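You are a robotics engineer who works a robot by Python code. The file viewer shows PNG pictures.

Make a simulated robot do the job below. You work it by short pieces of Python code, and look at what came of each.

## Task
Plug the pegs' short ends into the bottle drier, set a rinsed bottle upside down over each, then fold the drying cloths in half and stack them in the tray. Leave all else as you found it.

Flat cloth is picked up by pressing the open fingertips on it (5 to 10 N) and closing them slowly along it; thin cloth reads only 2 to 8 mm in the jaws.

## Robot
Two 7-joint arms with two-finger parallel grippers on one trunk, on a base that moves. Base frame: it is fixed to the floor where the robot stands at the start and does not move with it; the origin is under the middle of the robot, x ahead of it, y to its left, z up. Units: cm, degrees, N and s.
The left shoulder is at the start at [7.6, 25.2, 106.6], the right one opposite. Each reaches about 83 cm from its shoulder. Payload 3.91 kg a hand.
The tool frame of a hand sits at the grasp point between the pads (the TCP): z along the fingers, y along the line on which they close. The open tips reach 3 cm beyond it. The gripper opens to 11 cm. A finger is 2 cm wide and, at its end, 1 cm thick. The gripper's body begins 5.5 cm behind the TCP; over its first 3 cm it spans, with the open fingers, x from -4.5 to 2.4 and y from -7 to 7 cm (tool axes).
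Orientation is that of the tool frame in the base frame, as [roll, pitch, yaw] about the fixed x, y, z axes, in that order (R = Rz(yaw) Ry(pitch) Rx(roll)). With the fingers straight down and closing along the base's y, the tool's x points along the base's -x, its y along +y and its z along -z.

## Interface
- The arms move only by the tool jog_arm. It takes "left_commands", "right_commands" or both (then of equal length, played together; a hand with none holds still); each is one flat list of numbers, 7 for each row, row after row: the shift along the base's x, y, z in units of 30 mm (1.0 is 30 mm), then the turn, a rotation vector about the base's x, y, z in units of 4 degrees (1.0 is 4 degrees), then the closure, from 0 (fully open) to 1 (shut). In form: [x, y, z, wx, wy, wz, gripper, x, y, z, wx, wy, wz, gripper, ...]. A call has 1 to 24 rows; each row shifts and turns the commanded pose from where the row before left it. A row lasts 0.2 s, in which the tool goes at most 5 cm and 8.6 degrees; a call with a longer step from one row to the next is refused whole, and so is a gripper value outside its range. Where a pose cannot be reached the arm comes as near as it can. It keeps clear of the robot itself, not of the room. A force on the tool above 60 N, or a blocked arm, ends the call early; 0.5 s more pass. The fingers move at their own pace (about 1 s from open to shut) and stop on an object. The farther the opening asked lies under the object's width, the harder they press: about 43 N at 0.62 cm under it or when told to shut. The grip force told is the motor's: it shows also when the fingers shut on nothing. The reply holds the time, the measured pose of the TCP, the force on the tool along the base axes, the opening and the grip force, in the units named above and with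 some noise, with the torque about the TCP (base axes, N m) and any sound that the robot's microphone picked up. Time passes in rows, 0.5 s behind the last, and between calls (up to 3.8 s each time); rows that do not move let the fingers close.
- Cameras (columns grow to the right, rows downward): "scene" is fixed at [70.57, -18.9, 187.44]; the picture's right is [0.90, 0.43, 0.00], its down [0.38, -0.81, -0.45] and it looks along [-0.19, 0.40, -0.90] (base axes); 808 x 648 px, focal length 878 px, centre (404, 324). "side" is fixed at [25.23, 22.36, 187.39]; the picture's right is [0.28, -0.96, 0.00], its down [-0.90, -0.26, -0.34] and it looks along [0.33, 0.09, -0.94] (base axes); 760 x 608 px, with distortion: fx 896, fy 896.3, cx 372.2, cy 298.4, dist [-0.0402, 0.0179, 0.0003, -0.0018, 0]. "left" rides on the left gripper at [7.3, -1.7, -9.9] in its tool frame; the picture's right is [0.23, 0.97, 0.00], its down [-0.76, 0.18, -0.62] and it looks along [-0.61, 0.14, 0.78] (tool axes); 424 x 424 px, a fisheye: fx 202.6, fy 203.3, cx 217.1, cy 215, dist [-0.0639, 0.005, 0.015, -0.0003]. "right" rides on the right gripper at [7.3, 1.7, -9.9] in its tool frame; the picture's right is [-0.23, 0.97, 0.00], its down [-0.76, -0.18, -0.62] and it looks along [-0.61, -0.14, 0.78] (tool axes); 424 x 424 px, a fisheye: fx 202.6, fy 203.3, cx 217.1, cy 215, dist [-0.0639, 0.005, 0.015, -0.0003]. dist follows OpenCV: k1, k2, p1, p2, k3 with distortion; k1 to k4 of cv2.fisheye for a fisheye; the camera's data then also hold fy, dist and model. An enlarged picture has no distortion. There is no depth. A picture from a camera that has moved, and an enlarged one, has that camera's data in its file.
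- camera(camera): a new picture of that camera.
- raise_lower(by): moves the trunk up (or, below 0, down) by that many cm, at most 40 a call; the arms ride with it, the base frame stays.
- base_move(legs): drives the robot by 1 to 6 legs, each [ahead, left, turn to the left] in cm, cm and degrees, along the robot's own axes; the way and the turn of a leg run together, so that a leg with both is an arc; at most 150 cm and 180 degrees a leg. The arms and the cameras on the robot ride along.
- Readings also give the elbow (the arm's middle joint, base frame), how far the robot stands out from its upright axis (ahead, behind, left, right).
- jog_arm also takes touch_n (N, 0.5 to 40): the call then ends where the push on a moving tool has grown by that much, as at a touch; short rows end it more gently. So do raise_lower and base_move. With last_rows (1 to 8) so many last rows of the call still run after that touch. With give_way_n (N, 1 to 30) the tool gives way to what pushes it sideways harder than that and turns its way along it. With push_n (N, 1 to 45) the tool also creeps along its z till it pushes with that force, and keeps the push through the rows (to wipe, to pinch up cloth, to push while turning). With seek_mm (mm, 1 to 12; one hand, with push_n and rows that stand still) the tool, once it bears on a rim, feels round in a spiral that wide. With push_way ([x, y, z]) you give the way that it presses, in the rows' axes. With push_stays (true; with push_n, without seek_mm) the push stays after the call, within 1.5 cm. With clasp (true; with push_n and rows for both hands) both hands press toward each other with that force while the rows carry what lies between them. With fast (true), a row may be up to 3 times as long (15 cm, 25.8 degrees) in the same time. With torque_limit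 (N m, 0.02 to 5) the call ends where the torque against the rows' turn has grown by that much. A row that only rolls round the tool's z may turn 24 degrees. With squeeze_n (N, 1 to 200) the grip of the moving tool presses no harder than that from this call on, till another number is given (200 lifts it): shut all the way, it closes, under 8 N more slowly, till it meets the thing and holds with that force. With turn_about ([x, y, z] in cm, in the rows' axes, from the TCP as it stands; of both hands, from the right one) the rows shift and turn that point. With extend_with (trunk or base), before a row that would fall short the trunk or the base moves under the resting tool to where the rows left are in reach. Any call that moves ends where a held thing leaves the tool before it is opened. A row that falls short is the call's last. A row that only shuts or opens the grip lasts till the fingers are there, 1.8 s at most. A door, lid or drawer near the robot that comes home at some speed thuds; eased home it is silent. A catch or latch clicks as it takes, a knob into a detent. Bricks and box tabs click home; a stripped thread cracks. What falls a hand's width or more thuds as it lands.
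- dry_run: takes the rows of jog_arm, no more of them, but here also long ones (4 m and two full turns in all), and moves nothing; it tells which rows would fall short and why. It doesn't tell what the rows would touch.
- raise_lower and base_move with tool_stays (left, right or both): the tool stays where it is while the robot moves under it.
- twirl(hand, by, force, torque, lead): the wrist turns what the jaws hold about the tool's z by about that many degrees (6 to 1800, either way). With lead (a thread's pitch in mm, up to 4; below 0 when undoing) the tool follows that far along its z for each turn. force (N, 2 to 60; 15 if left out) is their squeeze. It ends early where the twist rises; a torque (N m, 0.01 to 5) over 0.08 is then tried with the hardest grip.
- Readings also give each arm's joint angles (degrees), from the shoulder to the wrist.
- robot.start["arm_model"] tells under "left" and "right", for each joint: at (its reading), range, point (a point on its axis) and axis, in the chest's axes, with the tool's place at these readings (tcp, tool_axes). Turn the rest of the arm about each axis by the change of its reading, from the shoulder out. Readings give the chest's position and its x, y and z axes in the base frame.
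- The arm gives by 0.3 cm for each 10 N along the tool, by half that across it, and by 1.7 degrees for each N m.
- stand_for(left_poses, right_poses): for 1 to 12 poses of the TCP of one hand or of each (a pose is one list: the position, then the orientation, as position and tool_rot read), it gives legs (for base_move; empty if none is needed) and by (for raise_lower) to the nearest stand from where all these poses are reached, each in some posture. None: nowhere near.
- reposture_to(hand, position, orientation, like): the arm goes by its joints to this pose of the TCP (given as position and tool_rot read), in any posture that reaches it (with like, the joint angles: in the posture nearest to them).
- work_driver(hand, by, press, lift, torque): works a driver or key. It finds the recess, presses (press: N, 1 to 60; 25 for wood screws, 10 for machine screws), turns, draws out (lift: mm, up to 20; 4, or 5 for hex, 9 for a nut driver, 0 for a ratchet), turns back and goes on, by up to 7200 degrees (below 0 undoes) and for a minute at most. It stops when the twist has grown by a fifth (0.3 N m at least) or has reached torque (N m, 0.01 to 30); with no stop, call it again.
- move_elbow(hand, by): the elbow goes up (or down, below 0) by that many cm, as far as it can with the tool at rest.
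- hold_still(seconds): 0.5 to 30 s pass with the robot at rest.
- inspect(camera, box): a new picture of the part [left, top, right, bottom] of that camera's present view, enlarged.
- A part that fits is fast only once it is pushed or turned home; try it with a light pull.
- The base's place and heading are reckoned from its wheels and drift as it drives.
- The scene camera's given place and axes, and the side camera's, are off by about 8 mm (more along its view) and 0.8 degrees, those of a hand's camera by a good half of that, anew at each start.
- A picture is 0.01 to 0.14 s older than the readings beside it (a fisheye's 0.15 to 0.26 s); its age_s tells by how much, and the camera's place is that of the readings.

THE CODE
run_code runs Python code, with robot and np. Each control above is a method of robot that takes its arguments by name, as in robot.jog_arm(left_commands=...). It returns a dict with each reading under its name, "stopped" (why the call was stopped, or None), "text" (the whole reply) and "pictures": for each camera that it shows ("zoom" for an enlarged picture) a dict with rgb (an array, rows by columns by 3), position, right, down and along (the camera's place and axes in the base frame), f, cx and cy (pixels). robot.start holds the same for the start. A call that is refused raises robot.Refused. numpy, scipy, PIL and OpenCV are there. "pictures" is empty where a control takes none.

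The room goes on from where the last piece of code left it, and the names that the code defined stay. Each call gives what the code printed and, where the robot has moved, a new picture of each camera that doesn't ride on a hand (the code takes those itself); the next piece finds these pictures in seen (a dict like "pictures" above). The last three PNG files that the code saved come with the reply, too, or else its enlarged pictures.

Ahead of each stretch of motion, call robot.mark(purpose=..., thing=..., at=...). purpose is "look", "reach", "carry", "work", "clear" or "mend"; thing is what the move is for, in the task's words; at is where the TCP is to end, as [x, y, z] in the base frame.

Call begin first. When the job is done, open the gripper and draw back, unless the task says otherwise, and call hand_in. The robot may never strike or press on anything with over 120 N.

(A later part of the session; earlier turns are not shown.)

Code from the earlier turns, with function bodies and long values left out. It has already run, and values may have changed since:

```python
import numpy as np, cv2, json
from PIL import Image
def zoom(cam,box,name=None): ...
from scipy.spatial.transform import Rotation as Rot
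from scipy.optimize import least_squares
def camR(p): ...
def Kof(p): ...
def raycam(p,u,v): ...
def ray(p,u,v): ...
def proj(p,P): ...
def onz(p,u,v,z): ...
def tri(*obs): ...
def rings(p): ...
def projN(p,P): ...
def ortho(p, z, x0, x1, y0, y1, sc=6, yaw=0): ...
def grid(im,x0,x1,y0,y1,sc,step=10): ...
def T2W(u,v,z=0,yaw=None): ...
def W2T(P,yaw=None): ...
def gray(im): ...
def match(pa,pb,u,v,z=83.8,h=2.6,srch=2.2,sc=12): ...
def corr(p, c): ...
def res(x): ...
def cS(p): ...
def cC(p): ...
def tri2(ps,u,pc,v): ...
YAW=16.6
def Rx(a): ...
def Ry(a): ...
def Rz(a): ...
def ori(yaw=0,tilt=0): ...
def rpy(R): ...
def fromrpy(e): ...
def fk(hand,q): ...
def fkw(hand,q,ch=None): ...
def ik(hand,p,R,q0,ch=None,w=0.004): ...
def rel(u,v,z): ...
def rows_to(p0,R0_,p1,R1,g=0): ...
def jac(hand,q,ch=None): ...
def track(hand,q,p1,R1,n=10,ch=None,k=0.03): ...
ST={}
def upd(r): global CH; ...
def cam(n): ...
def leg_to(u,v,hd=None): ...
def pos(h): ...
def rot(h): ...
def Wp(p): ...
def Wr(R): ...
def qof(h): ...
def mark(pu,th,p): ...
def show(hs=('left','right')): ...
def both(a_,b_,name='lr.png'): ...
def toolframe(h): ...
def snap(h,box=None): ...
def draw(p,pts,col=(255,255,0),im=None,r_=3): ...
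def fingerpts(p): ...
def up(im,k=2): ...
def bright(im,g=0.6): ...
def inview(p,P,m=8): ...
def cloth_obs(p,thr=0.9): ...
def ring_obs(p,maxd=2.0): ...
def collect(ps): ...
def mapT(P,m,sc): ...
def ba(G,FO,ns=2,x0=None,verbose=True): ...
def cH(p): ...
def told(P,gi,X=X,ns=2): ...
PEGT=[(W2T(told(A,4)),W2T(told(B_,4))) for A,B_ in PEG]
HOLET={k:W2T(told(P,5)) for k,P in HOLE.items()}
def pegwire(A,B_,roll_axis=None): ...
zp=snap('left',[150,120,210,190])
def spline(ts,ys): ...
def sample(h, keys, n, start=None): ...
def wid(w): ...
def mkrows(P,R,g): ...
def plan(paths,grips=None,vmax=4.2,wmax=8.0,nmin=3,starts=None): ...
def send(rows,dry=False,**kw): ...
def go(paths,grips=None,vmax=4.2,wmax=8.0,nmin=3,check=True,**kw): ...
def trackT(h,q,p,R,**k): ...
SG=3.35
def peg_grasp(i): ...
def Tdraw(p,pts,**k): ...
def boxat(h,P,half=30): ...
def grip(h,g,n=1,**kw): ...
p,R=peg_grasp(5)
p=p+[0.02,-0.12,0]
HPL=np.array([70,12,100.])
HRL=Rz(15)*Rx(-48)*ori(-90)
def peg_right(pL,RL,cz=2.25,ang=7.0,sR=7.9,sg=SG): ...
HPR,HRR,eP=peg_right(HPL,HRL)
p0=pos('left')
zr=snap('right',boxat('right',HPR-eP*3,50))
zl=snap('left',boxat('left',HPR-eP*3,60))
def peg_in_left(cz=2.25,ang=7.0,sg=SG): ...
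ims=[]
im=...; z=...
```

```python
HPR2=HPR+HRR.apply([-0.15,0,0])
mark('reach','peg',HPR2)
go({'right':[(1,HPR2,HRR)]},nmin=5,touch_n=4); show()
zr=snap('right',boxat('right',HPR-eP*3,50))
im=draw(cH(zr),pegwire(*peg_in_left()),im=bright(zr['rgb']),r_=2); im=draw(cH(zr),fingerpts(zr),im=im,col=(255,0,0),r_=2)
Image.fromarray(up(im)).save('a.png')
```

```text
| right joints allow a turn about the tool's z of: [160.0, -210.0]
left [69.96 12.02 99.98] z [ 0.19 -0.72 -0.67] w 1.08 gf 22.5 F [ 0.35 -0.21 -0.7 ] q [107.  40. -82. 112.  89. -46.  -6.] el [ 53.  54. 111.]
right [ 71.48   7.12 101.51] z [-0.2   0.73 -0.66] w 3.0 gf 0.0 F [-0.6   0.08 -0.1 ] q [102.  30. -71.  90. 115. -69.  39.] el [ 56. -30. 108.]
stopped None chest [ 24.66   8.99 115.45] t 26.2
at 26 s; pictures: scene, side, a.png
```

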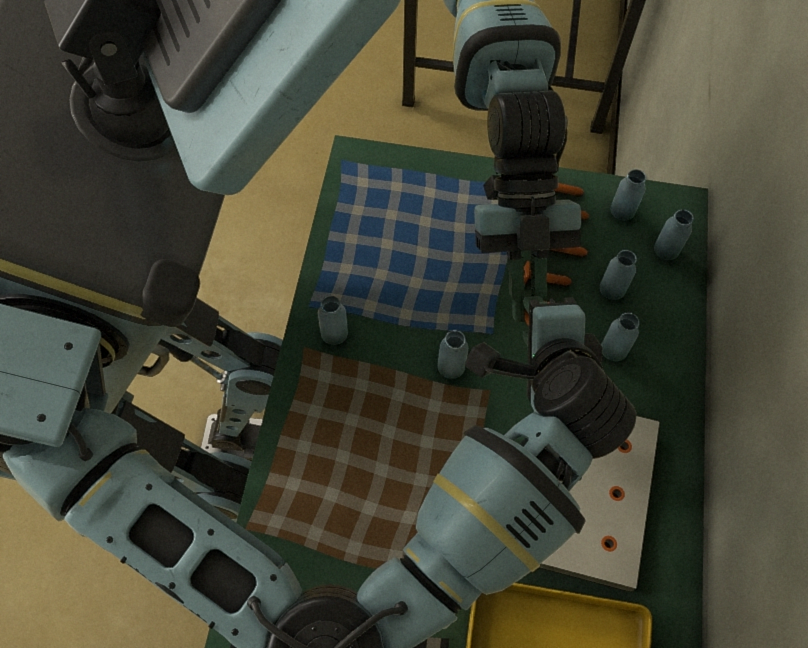

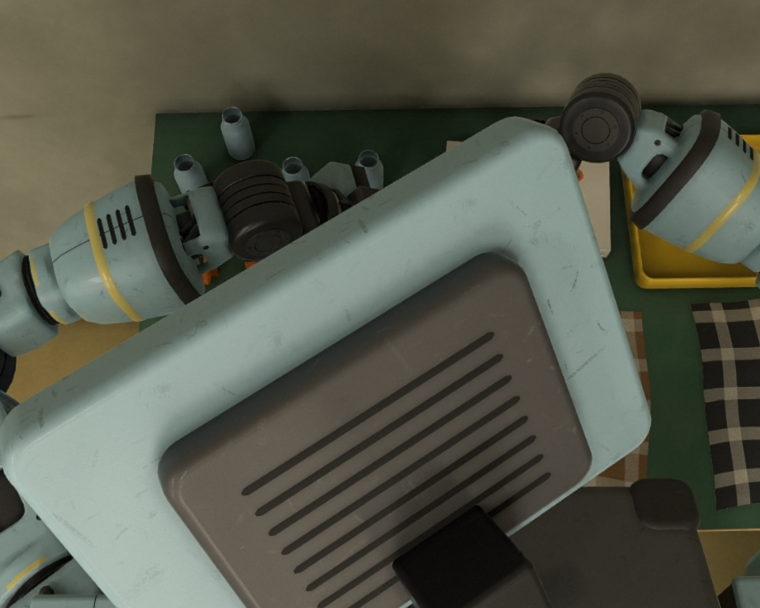

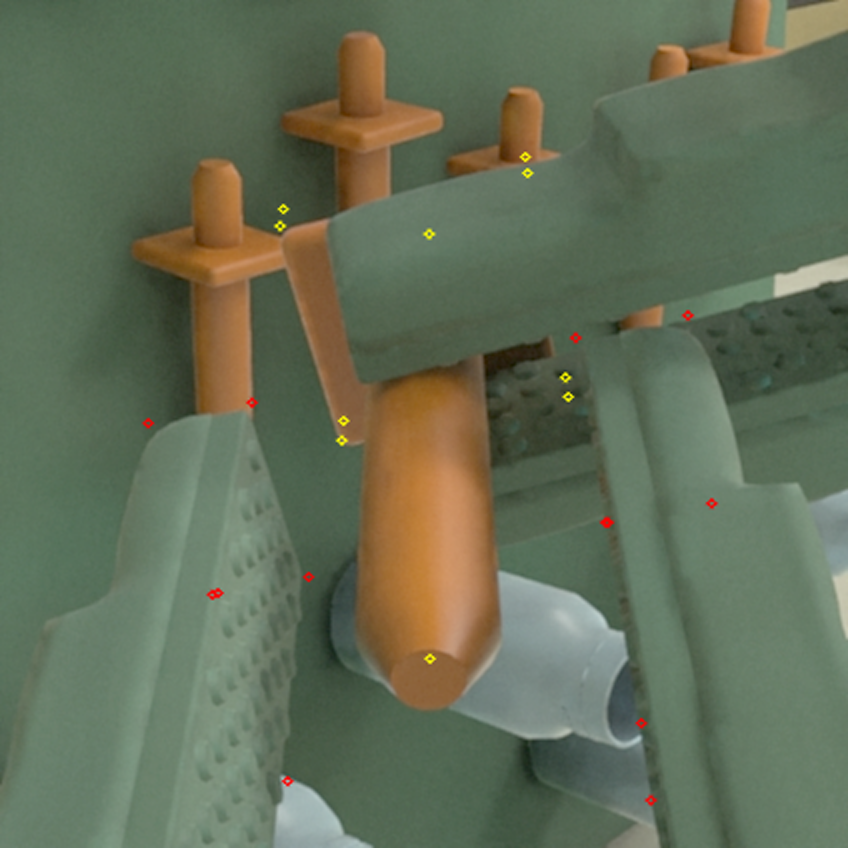

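```python
grip('right',1); show(); print(ST['left_wrist_torque'],ST['right_wrist_torque'])
zr0=snap('right',boxat('right',HPR-eP*3,50))
if 0.8<ST['right_width']<1.35:
    mark('clear','peg',HPL)
    grip('left',wid(2.9)); show()
zr1=snap('right',boxat('right',HPR-eP*3,50))
Image.fromarray(np.hstack([up(bright(z['rgb'])) for z in(zr0,zr1)])).save('a.png')
```

```text
| right joints allow a turn about the tool's z of: [160.0, -210.0]
left [ 69.97  12.04 100.  ] z [ 0.19 -0.72 -0.67] w 1.08 gf 22.5 F [0.05 0.51 0.3 ] q [107.  40. -82. 112.  89. -46.  -6.] el [ 53.  54. 111.]
right [ 71.48   7.1  101.48] z [-0.19  0.73 -0.66] w 1.08 gf 43.1 F [-0.04 -0.82 -0.1 ] q [102.  30. -71.  90. 115. -69.  38.] el [ 56. -30. 108.]
stopped None chest [ 24.66   8.99 115.46] t 27.0
[-0.05, 0.03, -0.07] [0.0, -0.04, -0.09]
  | left joints allow a turn about the tool's z of: [160.0, -180.0]
left [ 69.96  12.05 100.  ] z [ 0.19 -0.72 -0.67] w 2.86 gf 0.1 F [ 0.33 -0.31 -0.5 ] q [107.  40. -82. 112.  89. -46.  -6.] el [ 53.  54. 111.]
right [ 71.47   7.13 101.54] z [-0.19  0.73 -0.66] w 1.05 gf 43.3 F [-0.47 -0.17  0.  ] q [102.  30. -71.  90. 115. -69.  38.] el [ 56. -30. 108.]
stopped None chest [ 24.66   8.99 115.46] t 27.6
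at 28 s; pictures: scene, side, a.png
```

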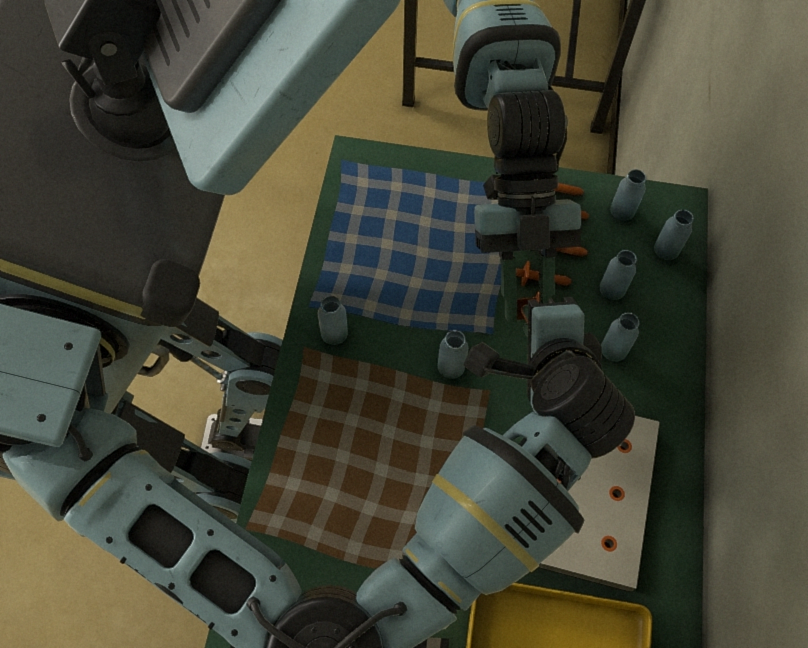

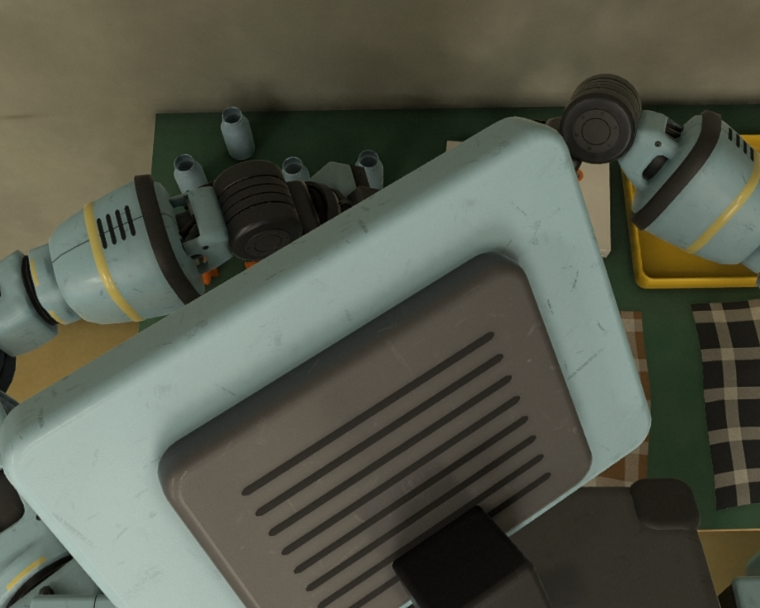

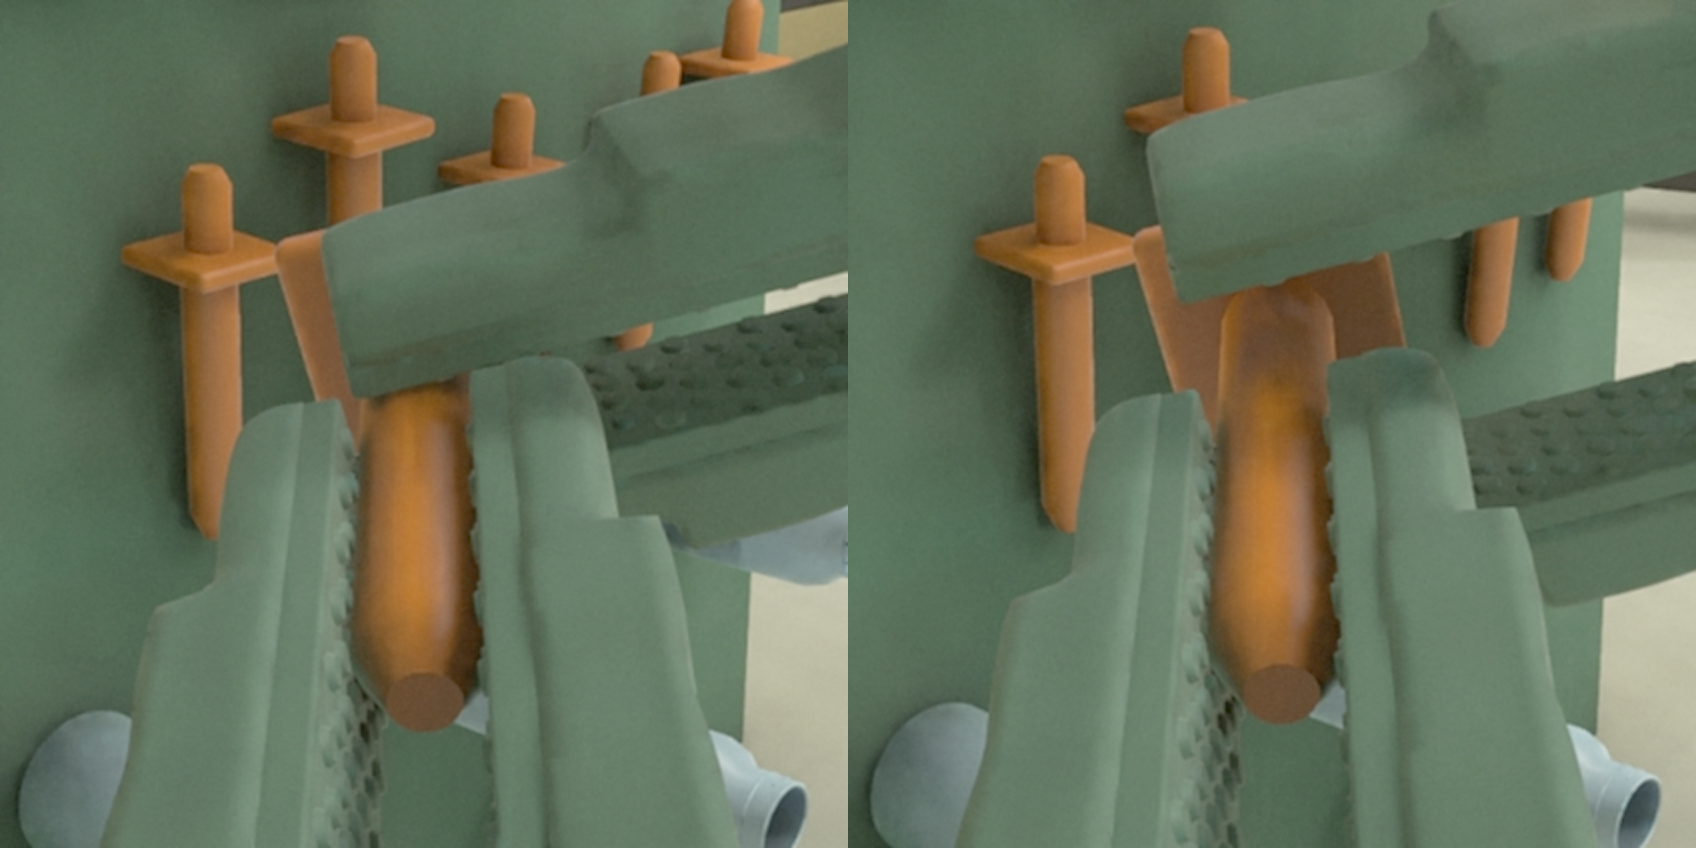

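```python
RI=ori(-4.5)
def after_handover_peg(hole,nxt,dzL=2.5,hover=2.0,off=np.zeros(3)):
    zL_=rot('left').as_matrix()[:,2]; back=pos('left')-zL_*3.5
    tgt=HOLET[hole]+off+[0,0,7.9+hover]
    paths={'right':[(0.2,pos('right'),rot('right')),(0.72,np.r_[tgt[:2]+(pos('right')[:2]-tgt[:2])*0.08,100.5],None),(0.85,None,RI),(1,tgt,RI)]}
    if nxt is not None:
        p,R=nxt
        paths['left']=[(0.1,None,rot('left')),(0.22,back,None),(0.75,p+[0,0,8],None),(0.85,None,R),(1,p+[0,0,dzL],R)]
    mark('carry','peg',tgt)
    return go(paths)
OFFL=np.array([0.02,-0.12,0])
p,R=peg_grasp(4)
after_handover_peg('F3',(p+OFFL,R)); show()
zr=snap('right',boxat('right',pos('right')-[0,0,5],45)); zr2=snap('right',[150,90,330,270]); zl=snap('left',boxat('left',p-[0,0,1],55))
im=draw(cH(zl),pegwire(*PEGT[4]),im=bright(zl['rgb']),r_=2)
im2=Tdraw(zr2,list(HOLET.values()),im=bright(zr2['rgb']),r_=2)
Image.fromarray(np.hstack([up(bright(zr['rgb'])),up(im2)])).save('a.png');Image.fromarray(up(im)).save('b.png')
```

```text
| left joints allow a turn about the tool's z of: [230.0, -110.0] | right joints allow a turn about the tool's z of: [130.0, -210.0]
left [74.26 19.85 88.15] z [-0.  0. -1.] w 2.86 gf 0.0 F [-0.07  0.12 -0.3 ] q [112.  24. -98.  87.  87. -80.  63.] el [ 58.  45. 112.]
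right [ 84.31 -11.    95.15] z [-0.    0.01 -1.  ] w 1.05 gf 43.1 F [-0.13  0.25 -0.3 ] q [116.  25. -91.  62.  91. -89.  42.] el [ 58. -27. 115.]
stopped None chest [ 24.61   8.99 115.57] t 32.3
at 32 s; pictures: scene, side, a.png, b.png
```

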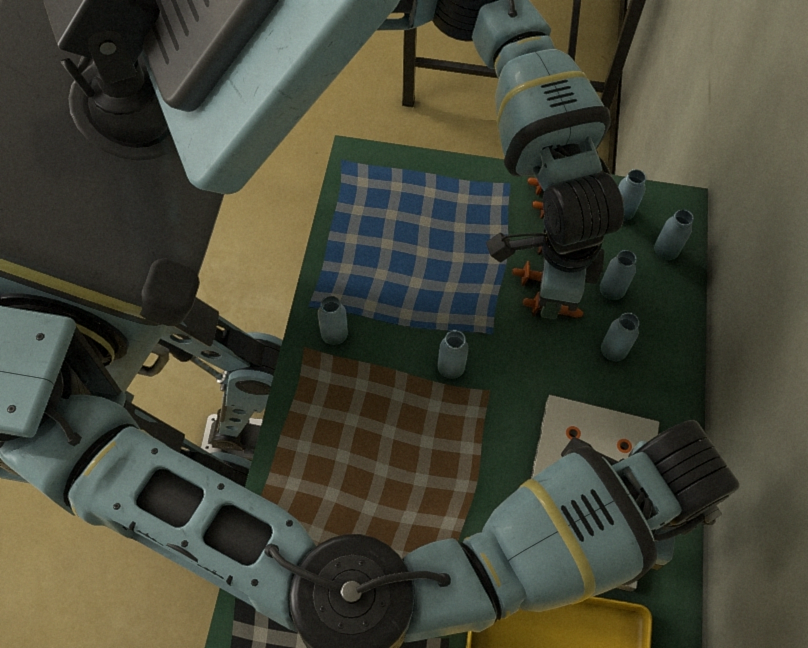

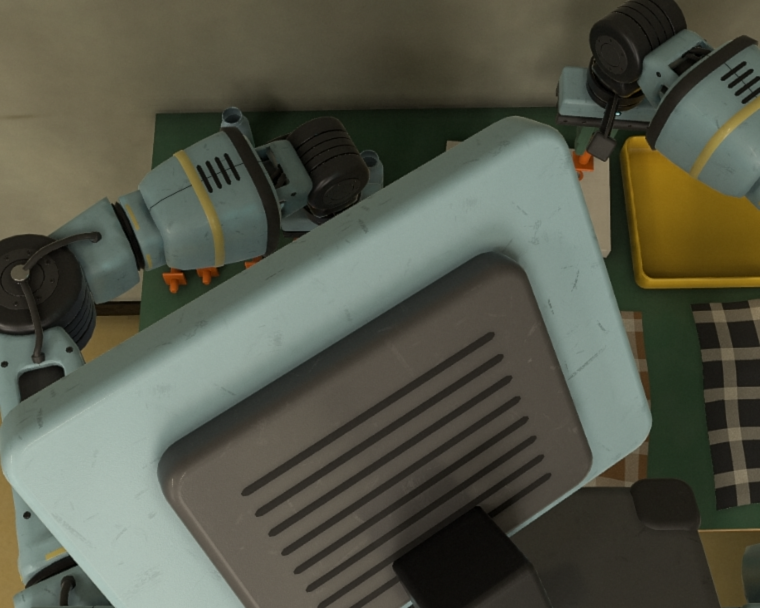

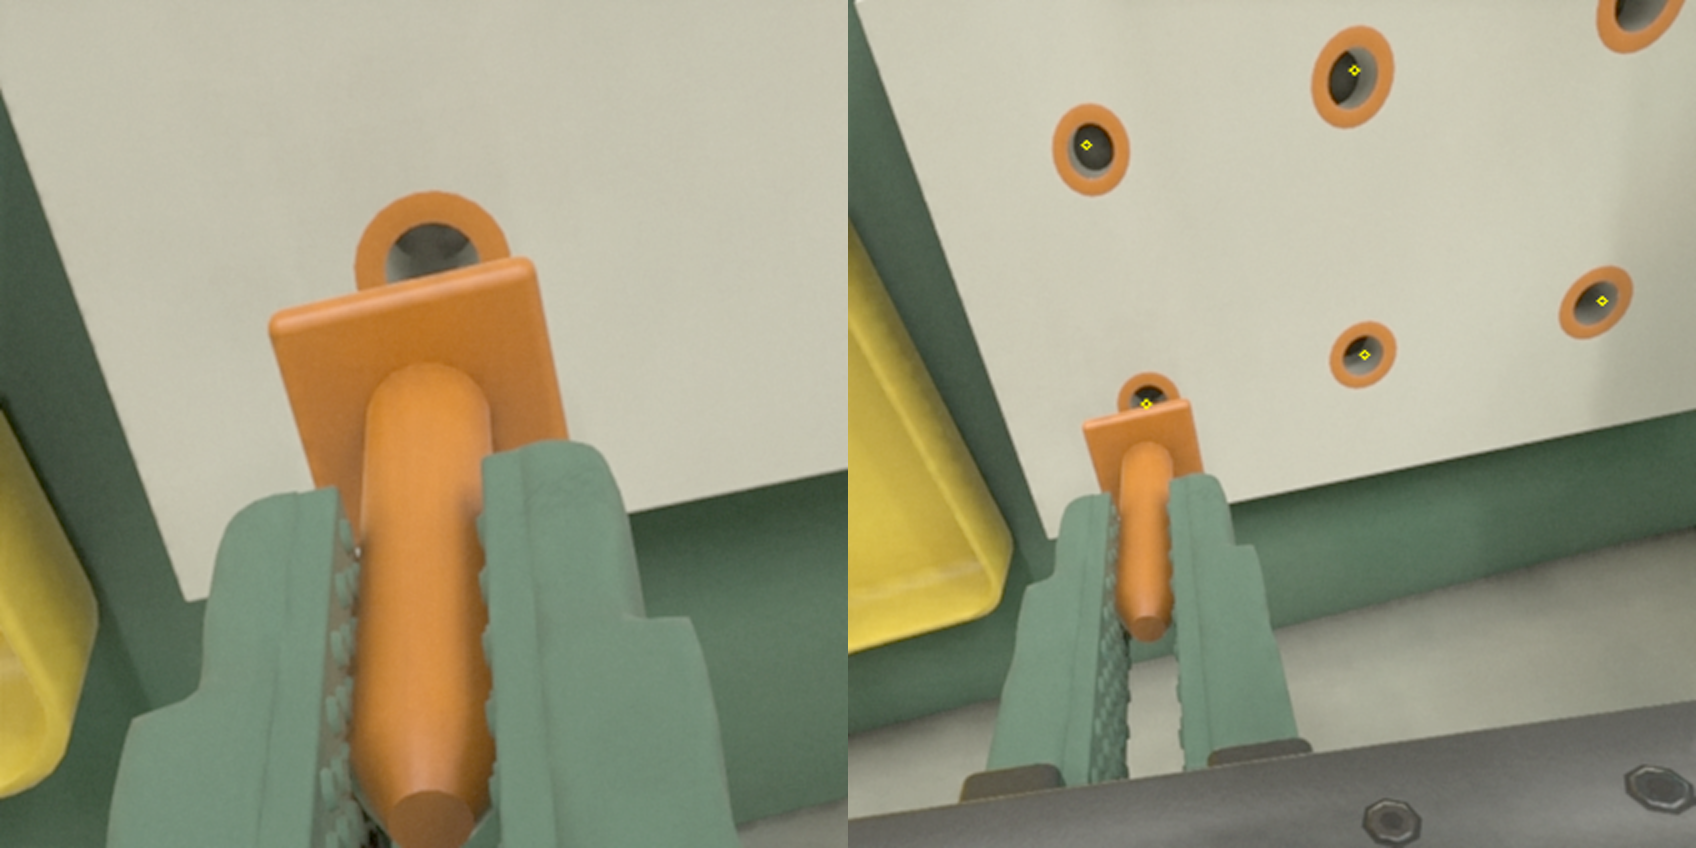

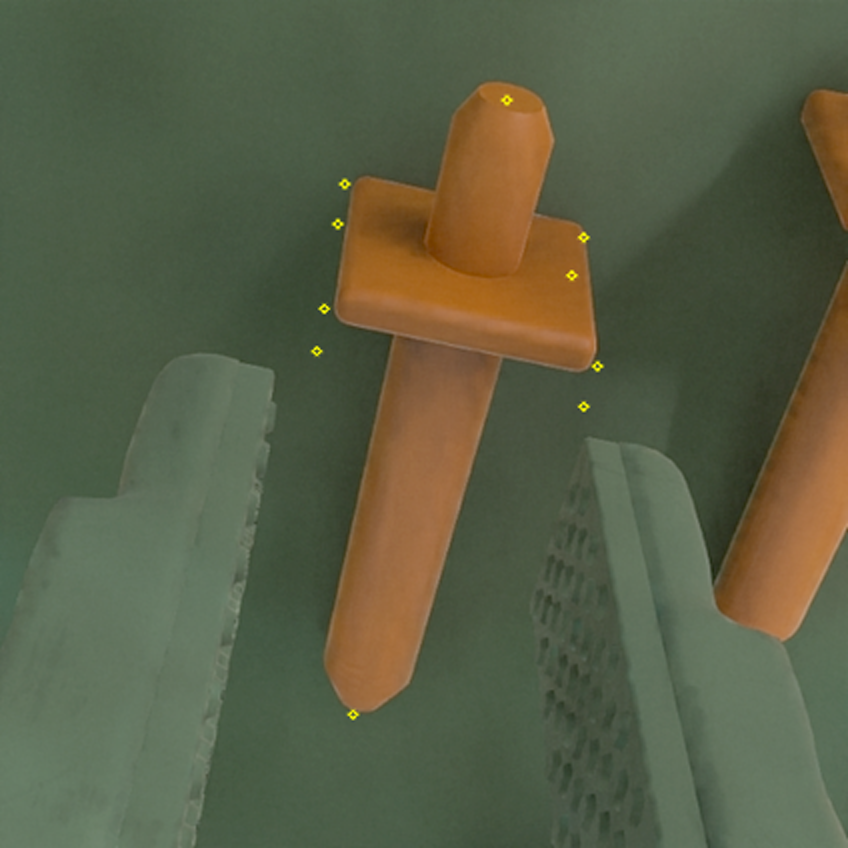

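```python
from scipy.spatial import ConvexHull
def orange(p,thr=0.36):
    o=cv2.GaussianBlur(p['rgb'].astype(np.float32),(0,0),0.7); return (o[...,0]-o[...,2])/(o[...,0]+o[...,2]+1)*(o[...,0]>1.15*o[...,1])>thr
def edgepts(p,k=3):
    o=cv2.resize(cv2.GaussianBlur(p['rgb'].astype(np.float32),(0,0),0.6),None,fx=k,fy=k,interpolation=cv2.INTER_LINEAR)
    f=(o[...,0]-o[...,1])/(o[...,0]+o[...,1]+1); m=(f>0.15).astype(np.uint8)
    cs,_=cv2.findContours(m,cv2.RETR_EXTERNAL,cv2.CHAIN_APPROX_NONE)
    return [((c[:,0]+0.5)/k-0.5)[::4] for c in cs if len(c)>100]
DIM=dict(L=8.2,s1=1.6,s2=2.0,r1=0.5,r2=0.6,hc=1.28)
def pegparts(B_,e,y,D=None):
    D=D or DIM; y=y-e*(e@y); y=y/np.linalg.norm(y); z=np.cross(e,y); an=np.linspace(0,2*np.pi,24,endpoint=False); C=np.outer(np.cos(an),y)+np.outer(np.sin(an),z)
    sh=np.vstack([B_+e*s_+C*r_ for s_,r_ in((0,0.3),(0.35,D['r1']),(D['s1'],D['r1']))])
    lg=np.vstack([B_+e*s_+C*r_ for s_,r_ in((D['s2'],D['r2']),(D['L']-0.7,D['r2']),(D['L'],0.3))])
    rr=0.12; co=np.array([B_+e*s_+(D['hc']-rr)*(a_*y+b_*z) for s_ in(D['s1']+rr,D['s2']-rr) for a_ in(1,-1) for b_ in(1,-1)])
    dirs=np.array([(i,j,k) for i in(-1,0,1) for j in(-1,0,1) for k in(-1,0,1) if(i,j,k)!=(0,0,0)],float); dirs/=np.linalg.norm(dirs,axis=1)[:,None]
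    co=(co[:,None]+rr*(dirs@np.array([e,y,z]))[None]).reshape(-1,3)
    return sh,co,lg
def sdist(p,parts,pts):
    ds=[]
    for P in parts:
        q=proj(p,Rz(YAW).apply(P)); eq=ConvexHull(q).equations; ds.append((pts@eq[:,:2].T+eq[:,2]).max(1))
    return np.min(ds,0)
def drawparts(p,parts,im,k=2):
    for P in parts:
        q=proj(p,Rz(YAW).apply(P)); hv=q[ConvexHull(q).vertices]; cv2.polylines(im,[np.round(((hv+0.5)*k-0.5)*16).astype(np.int32)],True,(255,255,0),1,cv2.LINE_AA,4)
    return im
def fit_lying(pics,i,dims=False):
    A,B_=PEGT[i]; e0=(A-B_)/np.linalg.norm(A-B_); keys=list(DIM)
    def parts(x):
        D=dict(DIM); 
        if dims: D.update({k:DIM[k]+x[4+j] for j,k in enumerate(keys)})
        e=Rz(x[3]).apply(e0); return pegparts(B_+x[:3],e,np.cross([0,0,1.],e),D)
    obs=[]
    for p in pics:
        pts=np.vstack(edgepts(p)); c=cH(p); sc=np.linalg.norm(T2W(*B_)-c['position'])/p['f']
        pts=pts[np.abs(sdist(c,parts(np.zeros(10)),pts))*sc<0.45]; obs.append((c,pts,sc))
    f=lambda x:np.r_[np.concatenate([sdist(c,parts(x),pts)*sc/0.03 for c,pts,sc in obs]),x[2]/0.02,x[4:]/0.03]
    so=least_squares(f,np.zeros(10 if dims else 4),loss='cauchy',diff_step=None,x_scale=0.1); return so.x,parts(so.x)
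x,pp=fit_lying([zp],5,True); print(x,list(DIM))
x,pp2=fit_lying([zl],4,True); print(x)
Image.fromarray(np.hstack([drawparts(cH(zp),pp,up(bright(zp['rgb']))),drawparts(cH(zl),pp2,up(bright(zl['rgb'])))])).save('b.png')
def ring_obsT(p):
    out=[]
    for k,T in HOLET.items():
        if not inview(p,T2W(*T),15): continue
        sc=30; o=ortho(p,T[2],T[0]-2,T[0]+2,T[1]-2,T[1]+2,sc,YAW).astype(float)
        m=((o[...,0]-o[...,2])/(o[...,0]+o[...,2]+1)>0.42).astype(np.uint8)
        for c in cv2.findContours(m,cv2.RETR_EXTERNAL,cv2.CHAIN_APPROX_NONE)[0]:
            if cv2.contourArea(c)>1500:
                e=cv2.fitEllipse(c); fill=cv2.contourArea(c)/(np.pi*e[1][0]*e[1][1]/4)
                if 0.97<fill<1.03 and e[1][1]/e[1][0]<1.1 and 48<e[1][1]<66: out.append((k,proj(p,T2W(T[0]+2-e[0][1]/sc,T[1]+2-e[0][0]/sc,T[2])),p))
    return out
def fit_drier(pics,zprior=None):
    ob=sum([ring_obsT(cH(p)) for p in pics],[]); c0=np.mean(list(HOLET.values()),0)
    tf=lambda P,x:c0+Rz(x[3]).apply(P-c0)+x[:3]
    def f(x):
        r=[]
        for k,q,p in ob:
            o,d=ray(p,*q); r.append(np.cross(T2W(*tf(HOLET[k],x))-o,d)/0.02)
        return np.r_[np.concatenate(r),x[3]/0.5,(x[2]-(zprior or 0))/(0.1 if zprior is not None else 1)]
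    so=least_squares(f,np.zeros(4)); return {k:tf(P,so.x) for k,P in HOLET.items()},so.x,[o[0] for o in ob],np.abs(so.fun).max()*0.02
HN,x,ks,er=fit_drier([zr2]); print(x,ks,er,HN['F3'])
def fit_held(p):
    o=W2T(p['tool'][0]); M=Rz(-YAW).as_matrix()@p['tool'][1]; c=cH(p)
    def parts(x):
        e=M@Rot.from_rotvec(np.radians([x[3],x[4],0])).apply([0,0,-1.]); mid=o+M@[x[0],x[1],x[2]+3]
        return pegparts(mid-e*4.9,e,M@[np.cos(np.radians(x[5])),np.sin(np.radians(x[5])),0]),mid-e*4.9,e
    pts=np.vstack(edgepts(p)); sc=16/p['f']; pts=pts[np.abs(sdist(c,parts(np.zeros(6))[0],pts))*sc<0.35]
    f=lambda x:np.r_[sdist(c,parts(x)[0],pts)*sc/0.025,x[1]/0.1,x[3]/0.3,x[4]/0.3]
    so=least_squares(f,np.zeros(6),loss='cauchy',x_scale=0.1); return (so.x,)+parts(so.x)
x,pp,end,e=fit_held(zr); print(x,end,e)
Image.fromarray(drawparts(cH(zr),pp,up(bright(zr['rgb'])))).save('a.png')
```

```text
[-0.01  0.01 -0.    0.64 -0.11 -0.02  0.01  0.01  0.   -0.  ] ['L', 's1', 's2', 'r1', 'r2', 'hc']
[ 0.09  0.1  -0.59 -0.05 -0.01  0.01  0.01  0.01 -0.01  0.02]
[ 0.17  0.03 -0.38 -0.01] ['F1', 'F2', 'N2', 'N3'] 0.007619703285580319 [ 84.49 -11.    84.96]
[ 0.05 -0.04 -0.11  0.15  0.13 -1.02] [ 84.24 -10.99  87.36] [ 0. -0.  1.]
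at 32 s; pictures: b.png, a.png
```

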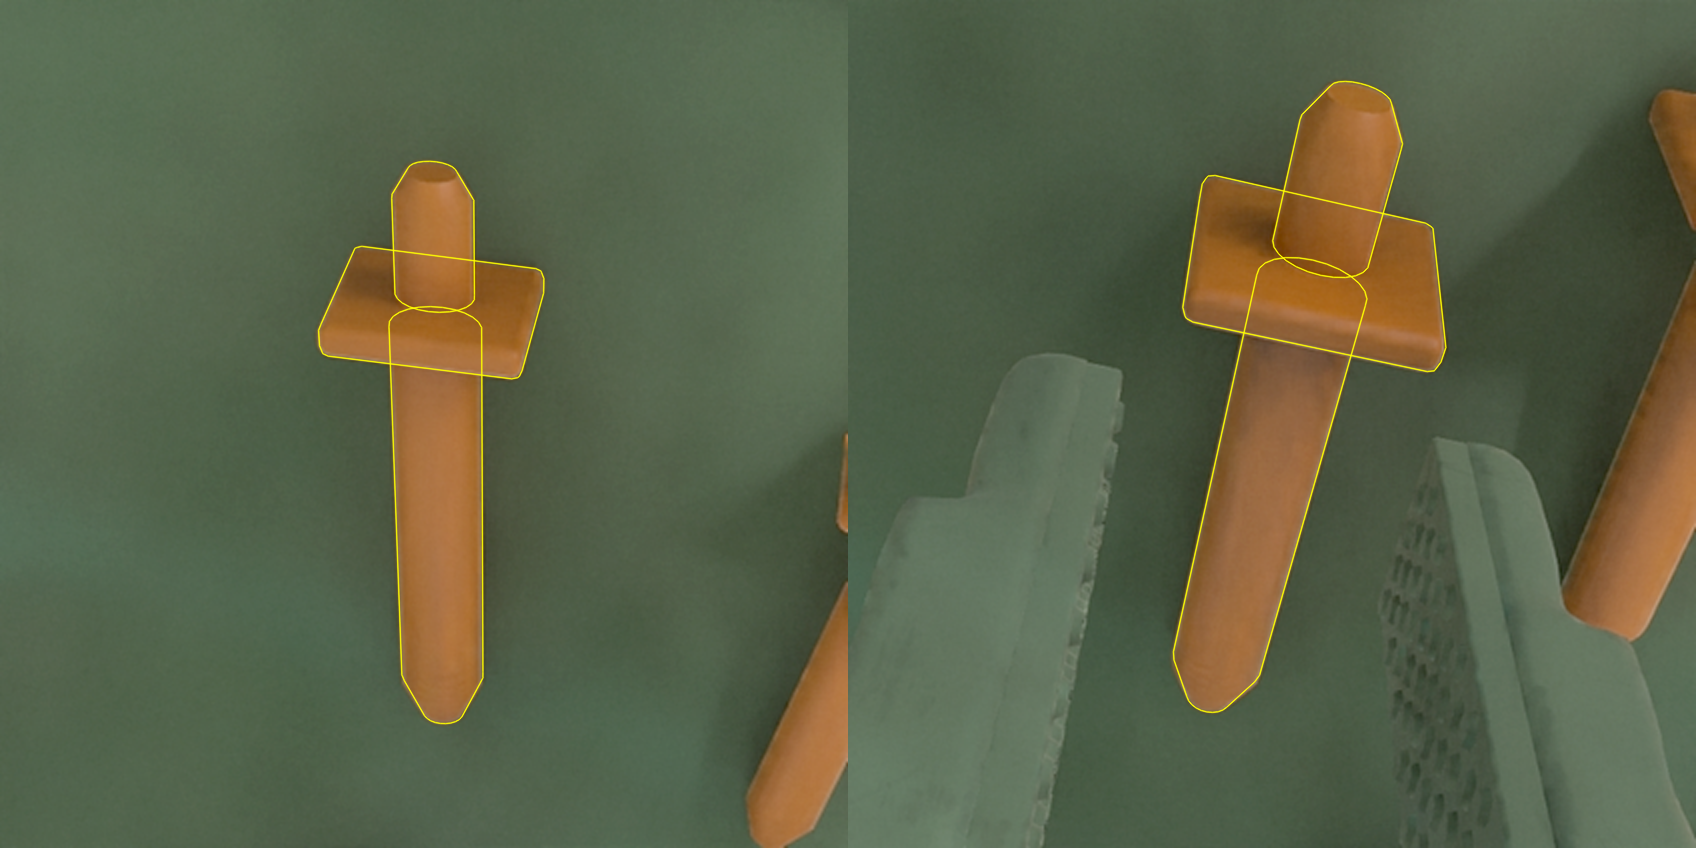

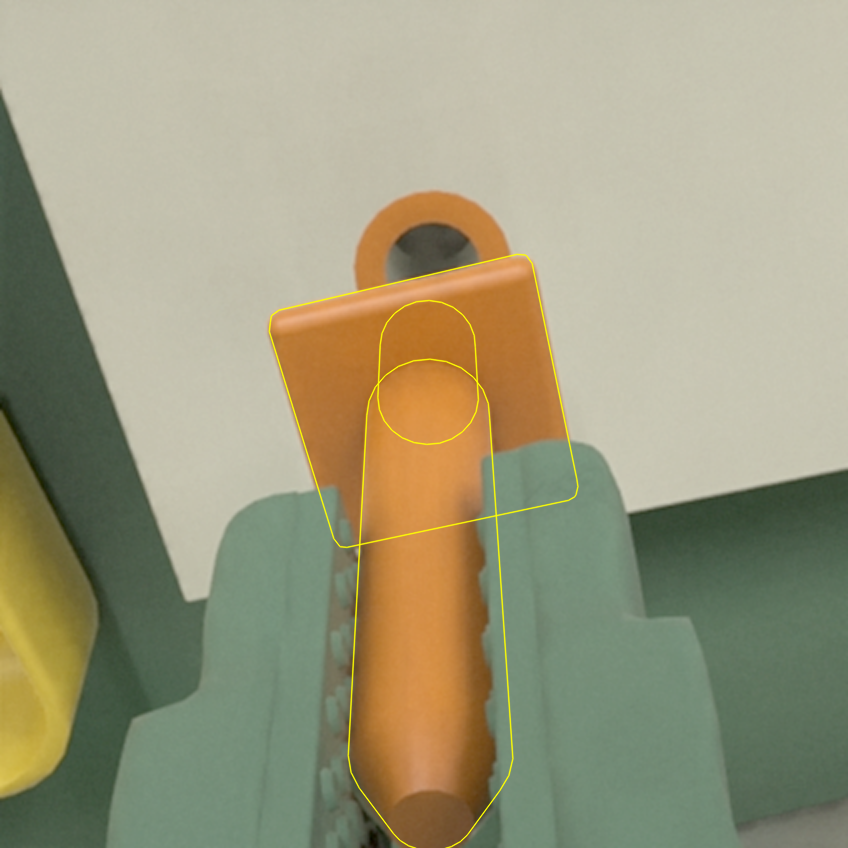

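```python
d=HN['F3']-end; print(d)
p0=pos('right'); tgt=p0+d
mark('work','peg',tgt-[0,0,1.6])
go({'right':[(0.45,p0+[d[0],d[1],d[2]+0.8],RI),(1,tgt-[0,0,1.4],RI)]},nmin=8,touch_n=5); show(['right']); print('depth',tgt[2]-pos('right')[2])
zr=snap('right',boxat('right',pos('right')-[0,0,5],45)); zs=zoom('side',[550,135,615,200]); zl2=snap('left',boxat('left',HN['F3']+[0,0,1],25))
Image.fromarray(np.hstack([up(bright(zr['rgb'])),up(bright(zl2['rgb']))])).save('a.png');Image.fromarray(zs['rgb']).save('b.png')
```

```text
[ 0.25 -0.01 -2.39]
  | right joints allow a turn about the tool's z of: [130.0, -210.0]
right [ 84.58 -11.02  91.35] z [-0. -0. -1.] w 1.05 gf 43.1 F [0.22 0.04 0.1 ] q [112.  24. -92.  60.  89. -86.  41.] el [ 58. -27. 113.]
stopped None chest [ 24.61   9.   115.57] t 34.4
depth 1.4051386819915734
Traceback (most recent call last):
  File "code25", line 6, in <module>
    zr=snap('right',boxat('right',pos('right')-[0,0,5],45)); zs=zoom('side',[550,135,615,200]); zl2=snap('left',boxat('left',HN['F3']+[0,0,1],25))
                                                                                                    ~~~~^^^^^^^^^^^^^^^^^^^^^^^^^^^^^^^^^^^^^^^^^^
  File "code15", line 4, in snap
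    r=robot.inspect(camera=h,box=box) if box else robot.camera(camera=h)
      ~~~~~~~~~~~~~^^^^^^^^^^^^^^^^^^
Refused: -30 is not a number from 0 to 424
at 34 s; pictures: scene, side, 107_zoom.png, 108_zoom.png
```

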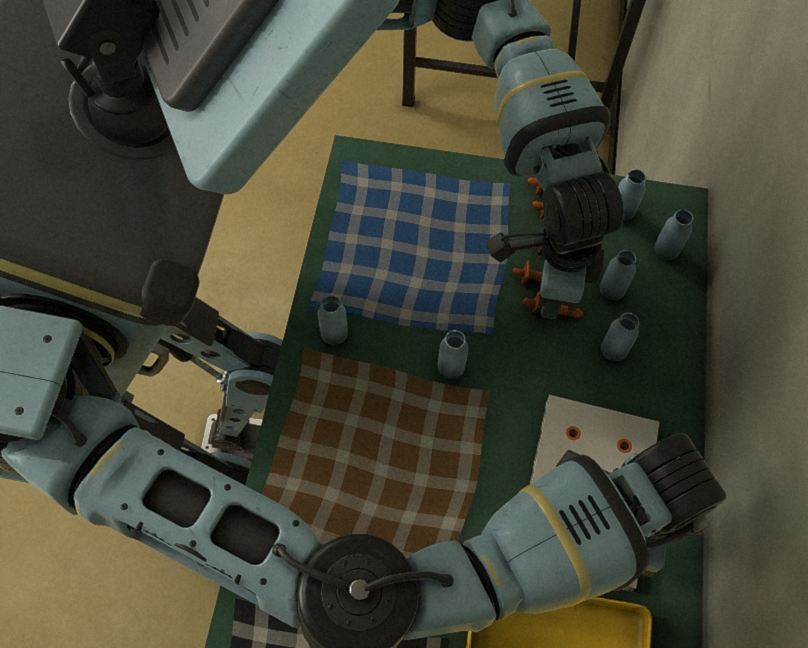

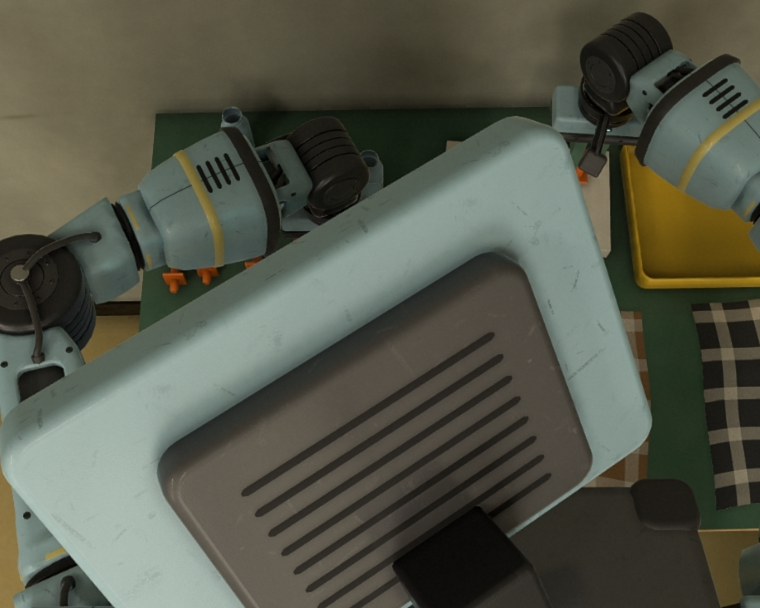

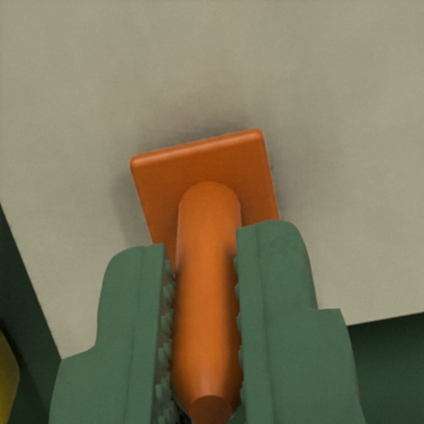

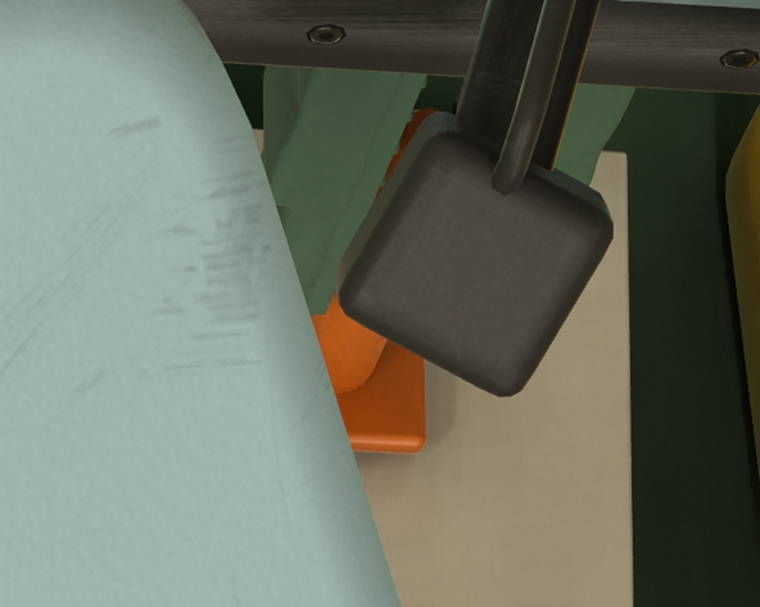

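```python
def boxat(h,P,half=30):
    q=np.clip(proj(cH(snap(h)),T2W(*P)),half,424-half); return [int(q[0]-half),int(q[1]-half),int(q[0]+half),int(q[1]+half)]
r=grip('right',1,n=8,push_n=25); show(['right']); print(r['text'])
zr=snap('right',boxat('right',pos('right')-[0,0,5],45)); x,pp,end,e=fit_held(zr); print(x,end)
Image.fromarray(drawparts(cH(zr),pp,up(bright(zr['rgb'])))).save('a.png')
```

```text
| right joints allow a turn about the tool's z of: [130.0, -210.0]
right [ 84.59 -11.02  91.07] z [ 0.01 -0.   -1.  ] w 1.05 gf 43.4 F [-2.24 -2.25 24.  ] q [112.  24. -91.  60.  88. -86.  41.] el [ 58. -27. 112.]
stopped None chest [ 24.4    9.03 115.58] t 36.2
t: 36.2
left_position: [65.28, 40.23, 88.26]
left_tool_rot: [-180.0, 0.1, -163.3]
left_force: [0.1, 0.1, -0.3]
left_mean force: [0.0, 0.03, -0.27]
left_wrist_torque: [-0.01, 0.01, 0.0]
left_width: 2.86
left_gripper_force: 0.1
left_joint angles: [112.4, 24.2, -98.1, 86.8, 87.4, -80.4, 62.7]
left_elbow: [42.29, 59.9, 112.41]
right_position: [84.21, 13.6, 91.07]
right_tool_rot: [-179.9, 0.3, -167.9]
right_force: [-1.5, -2.8, 24.0]
right_mean force: [-0.83, -1.85, 19.01]
right_wrist_torque: [-0.16, 0.12, 0.01]
right_width: 1.05
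right_gripper_force: 43.4
right_joint angles: [111.7, 23.8, -91.2, 59.6, 88.0, -85.6, 40.7]
right_elbow: [63.4, -8.92, 112.4]
right joints allow a turn about the tool's z of: [130.0, -210.0]
trunk travel left (down, up): [-40.9, 10.5]
robot x, y, heading: [17.17, 14.52, 16.8]
stands out: [69.0, 29.0, 43.0, 43.0]
chest position: [20.8, 15.62, 115.58]
chest axes: [[0.862, 0.2625, -0.4337], [-0.2915, 0.9566, -0.0003], [0.4148, 0.1267, 0.9011]]
[ 0.11 -0.01 -0.16  0.22 -0.18 -0.62] [ 84.53 -11.06  83.33]
at 36 s; pictures: scene, side, a.png
```

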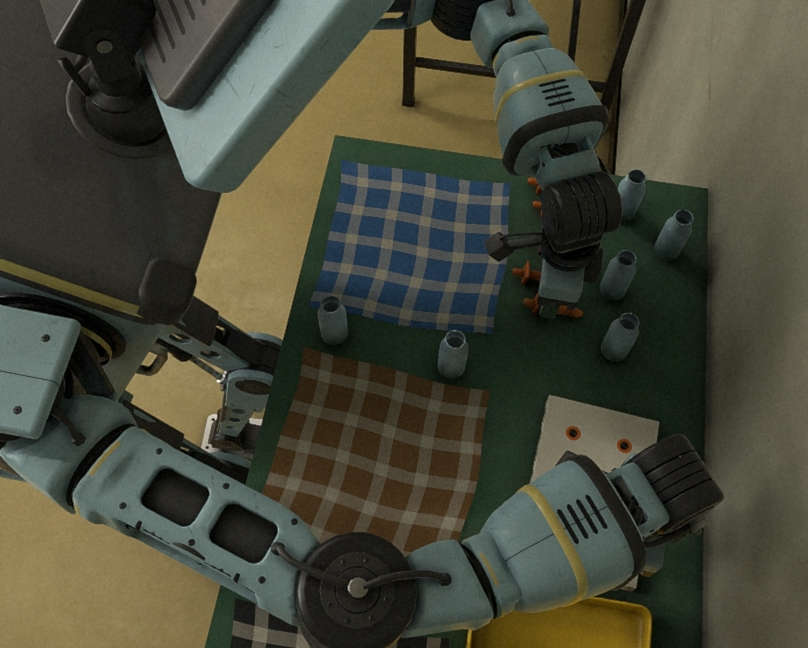

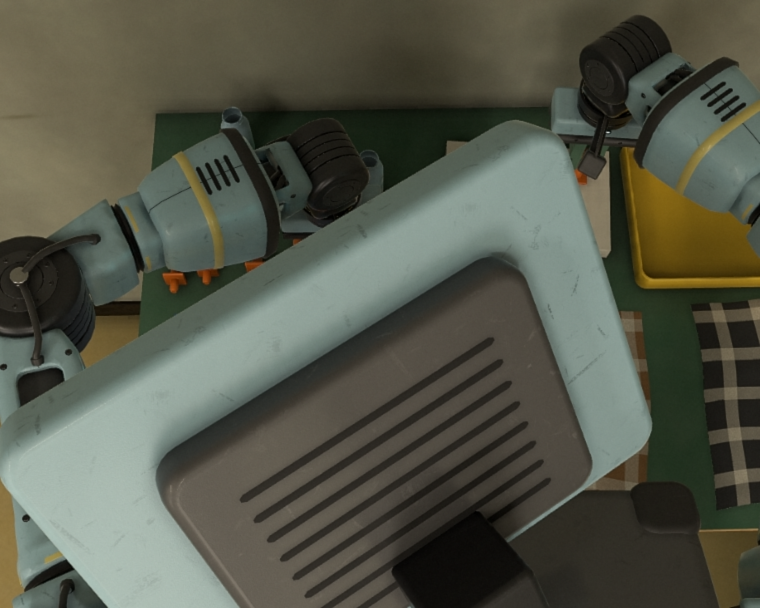

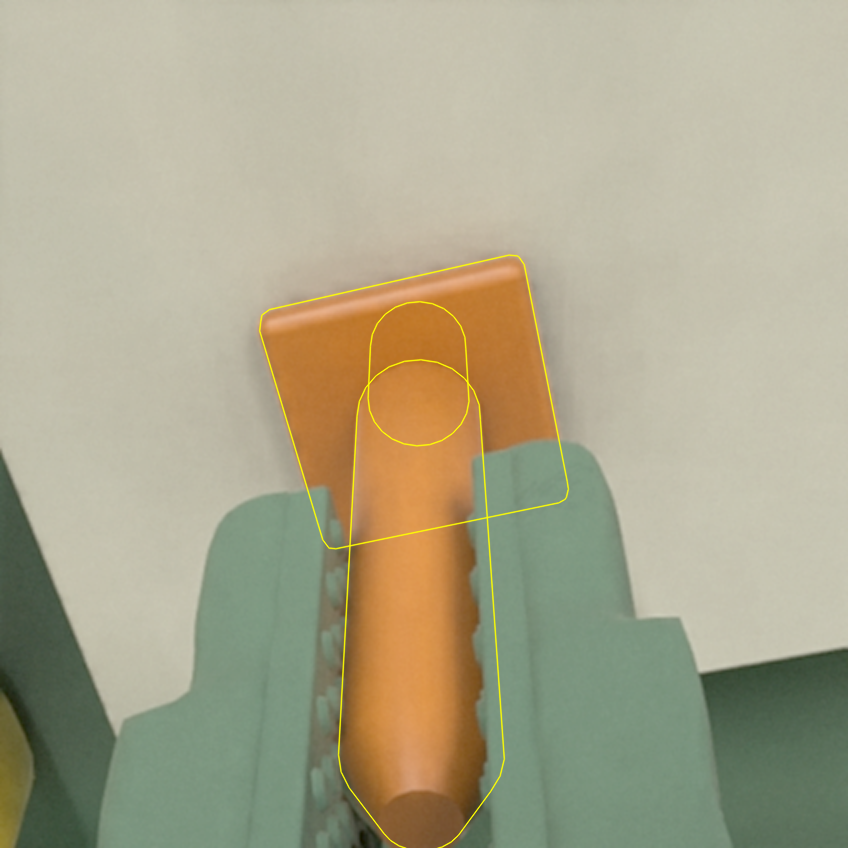

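```python
r=upd(robot.hold_still(seconds=0.5)); show(['right']); print(r.get('right_mean force'))
z0=pos('right')[2]
def up_rows(dz,n,g,still=0):
    rw=np.zeros((n+still,7)); rw[:n,2]=dz/3/n; rw[:,6]=g; return rw
r=send({'right':up_rows(0.35,3,1,2)},touch_n=5); show(['right']); print(r.get('right_mean force'),pos('right')[2]-z0)
```

```text
right [ 84.59 -11.02  91.07] z [ 0.01 -0.   -1.  ] w 1.05 gf 42.7 F [-2.3  -2.13 24.1 ] q [112.  24. -91.  60.  88. -86.  41.] el [ 58. -27. 112.]
stopped None chest [ 24.41   9.02 115.58] t 36.7
[-1.57, -2.7, 24.05]
STOPPED: stopped in row 2 (right hand): the force on the tool changed by as much as was asked; the commanded pose now lies on the row's line, as far along as the tool got
  | right joints allow a turn about the tool's z of: [130.0, -210.0] | stopped in row 2 (right hand): the force on the tool changed by as much as was asked; the commanded pose now lies on the row's line, as far along as the tool got
right [ 84.62 -11.05  91.08] z [ 0. -0. -1.] w 1.05 gf 42.9 F [0.56 0.14 1.4 ] q [112.  24. -91.  60.  88. -86.  41.] el [ 58. -27. 112.]
stopped stopped in row 2 (right hand): the force on the tool changed by as much as was asked; the commanded pose now lies on the row's line, as far along as the tool got chest [ 24.61   8.99 115.55] t 37.7
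None 0.010000000000005116
at 38 s; pictures: scene, side
```

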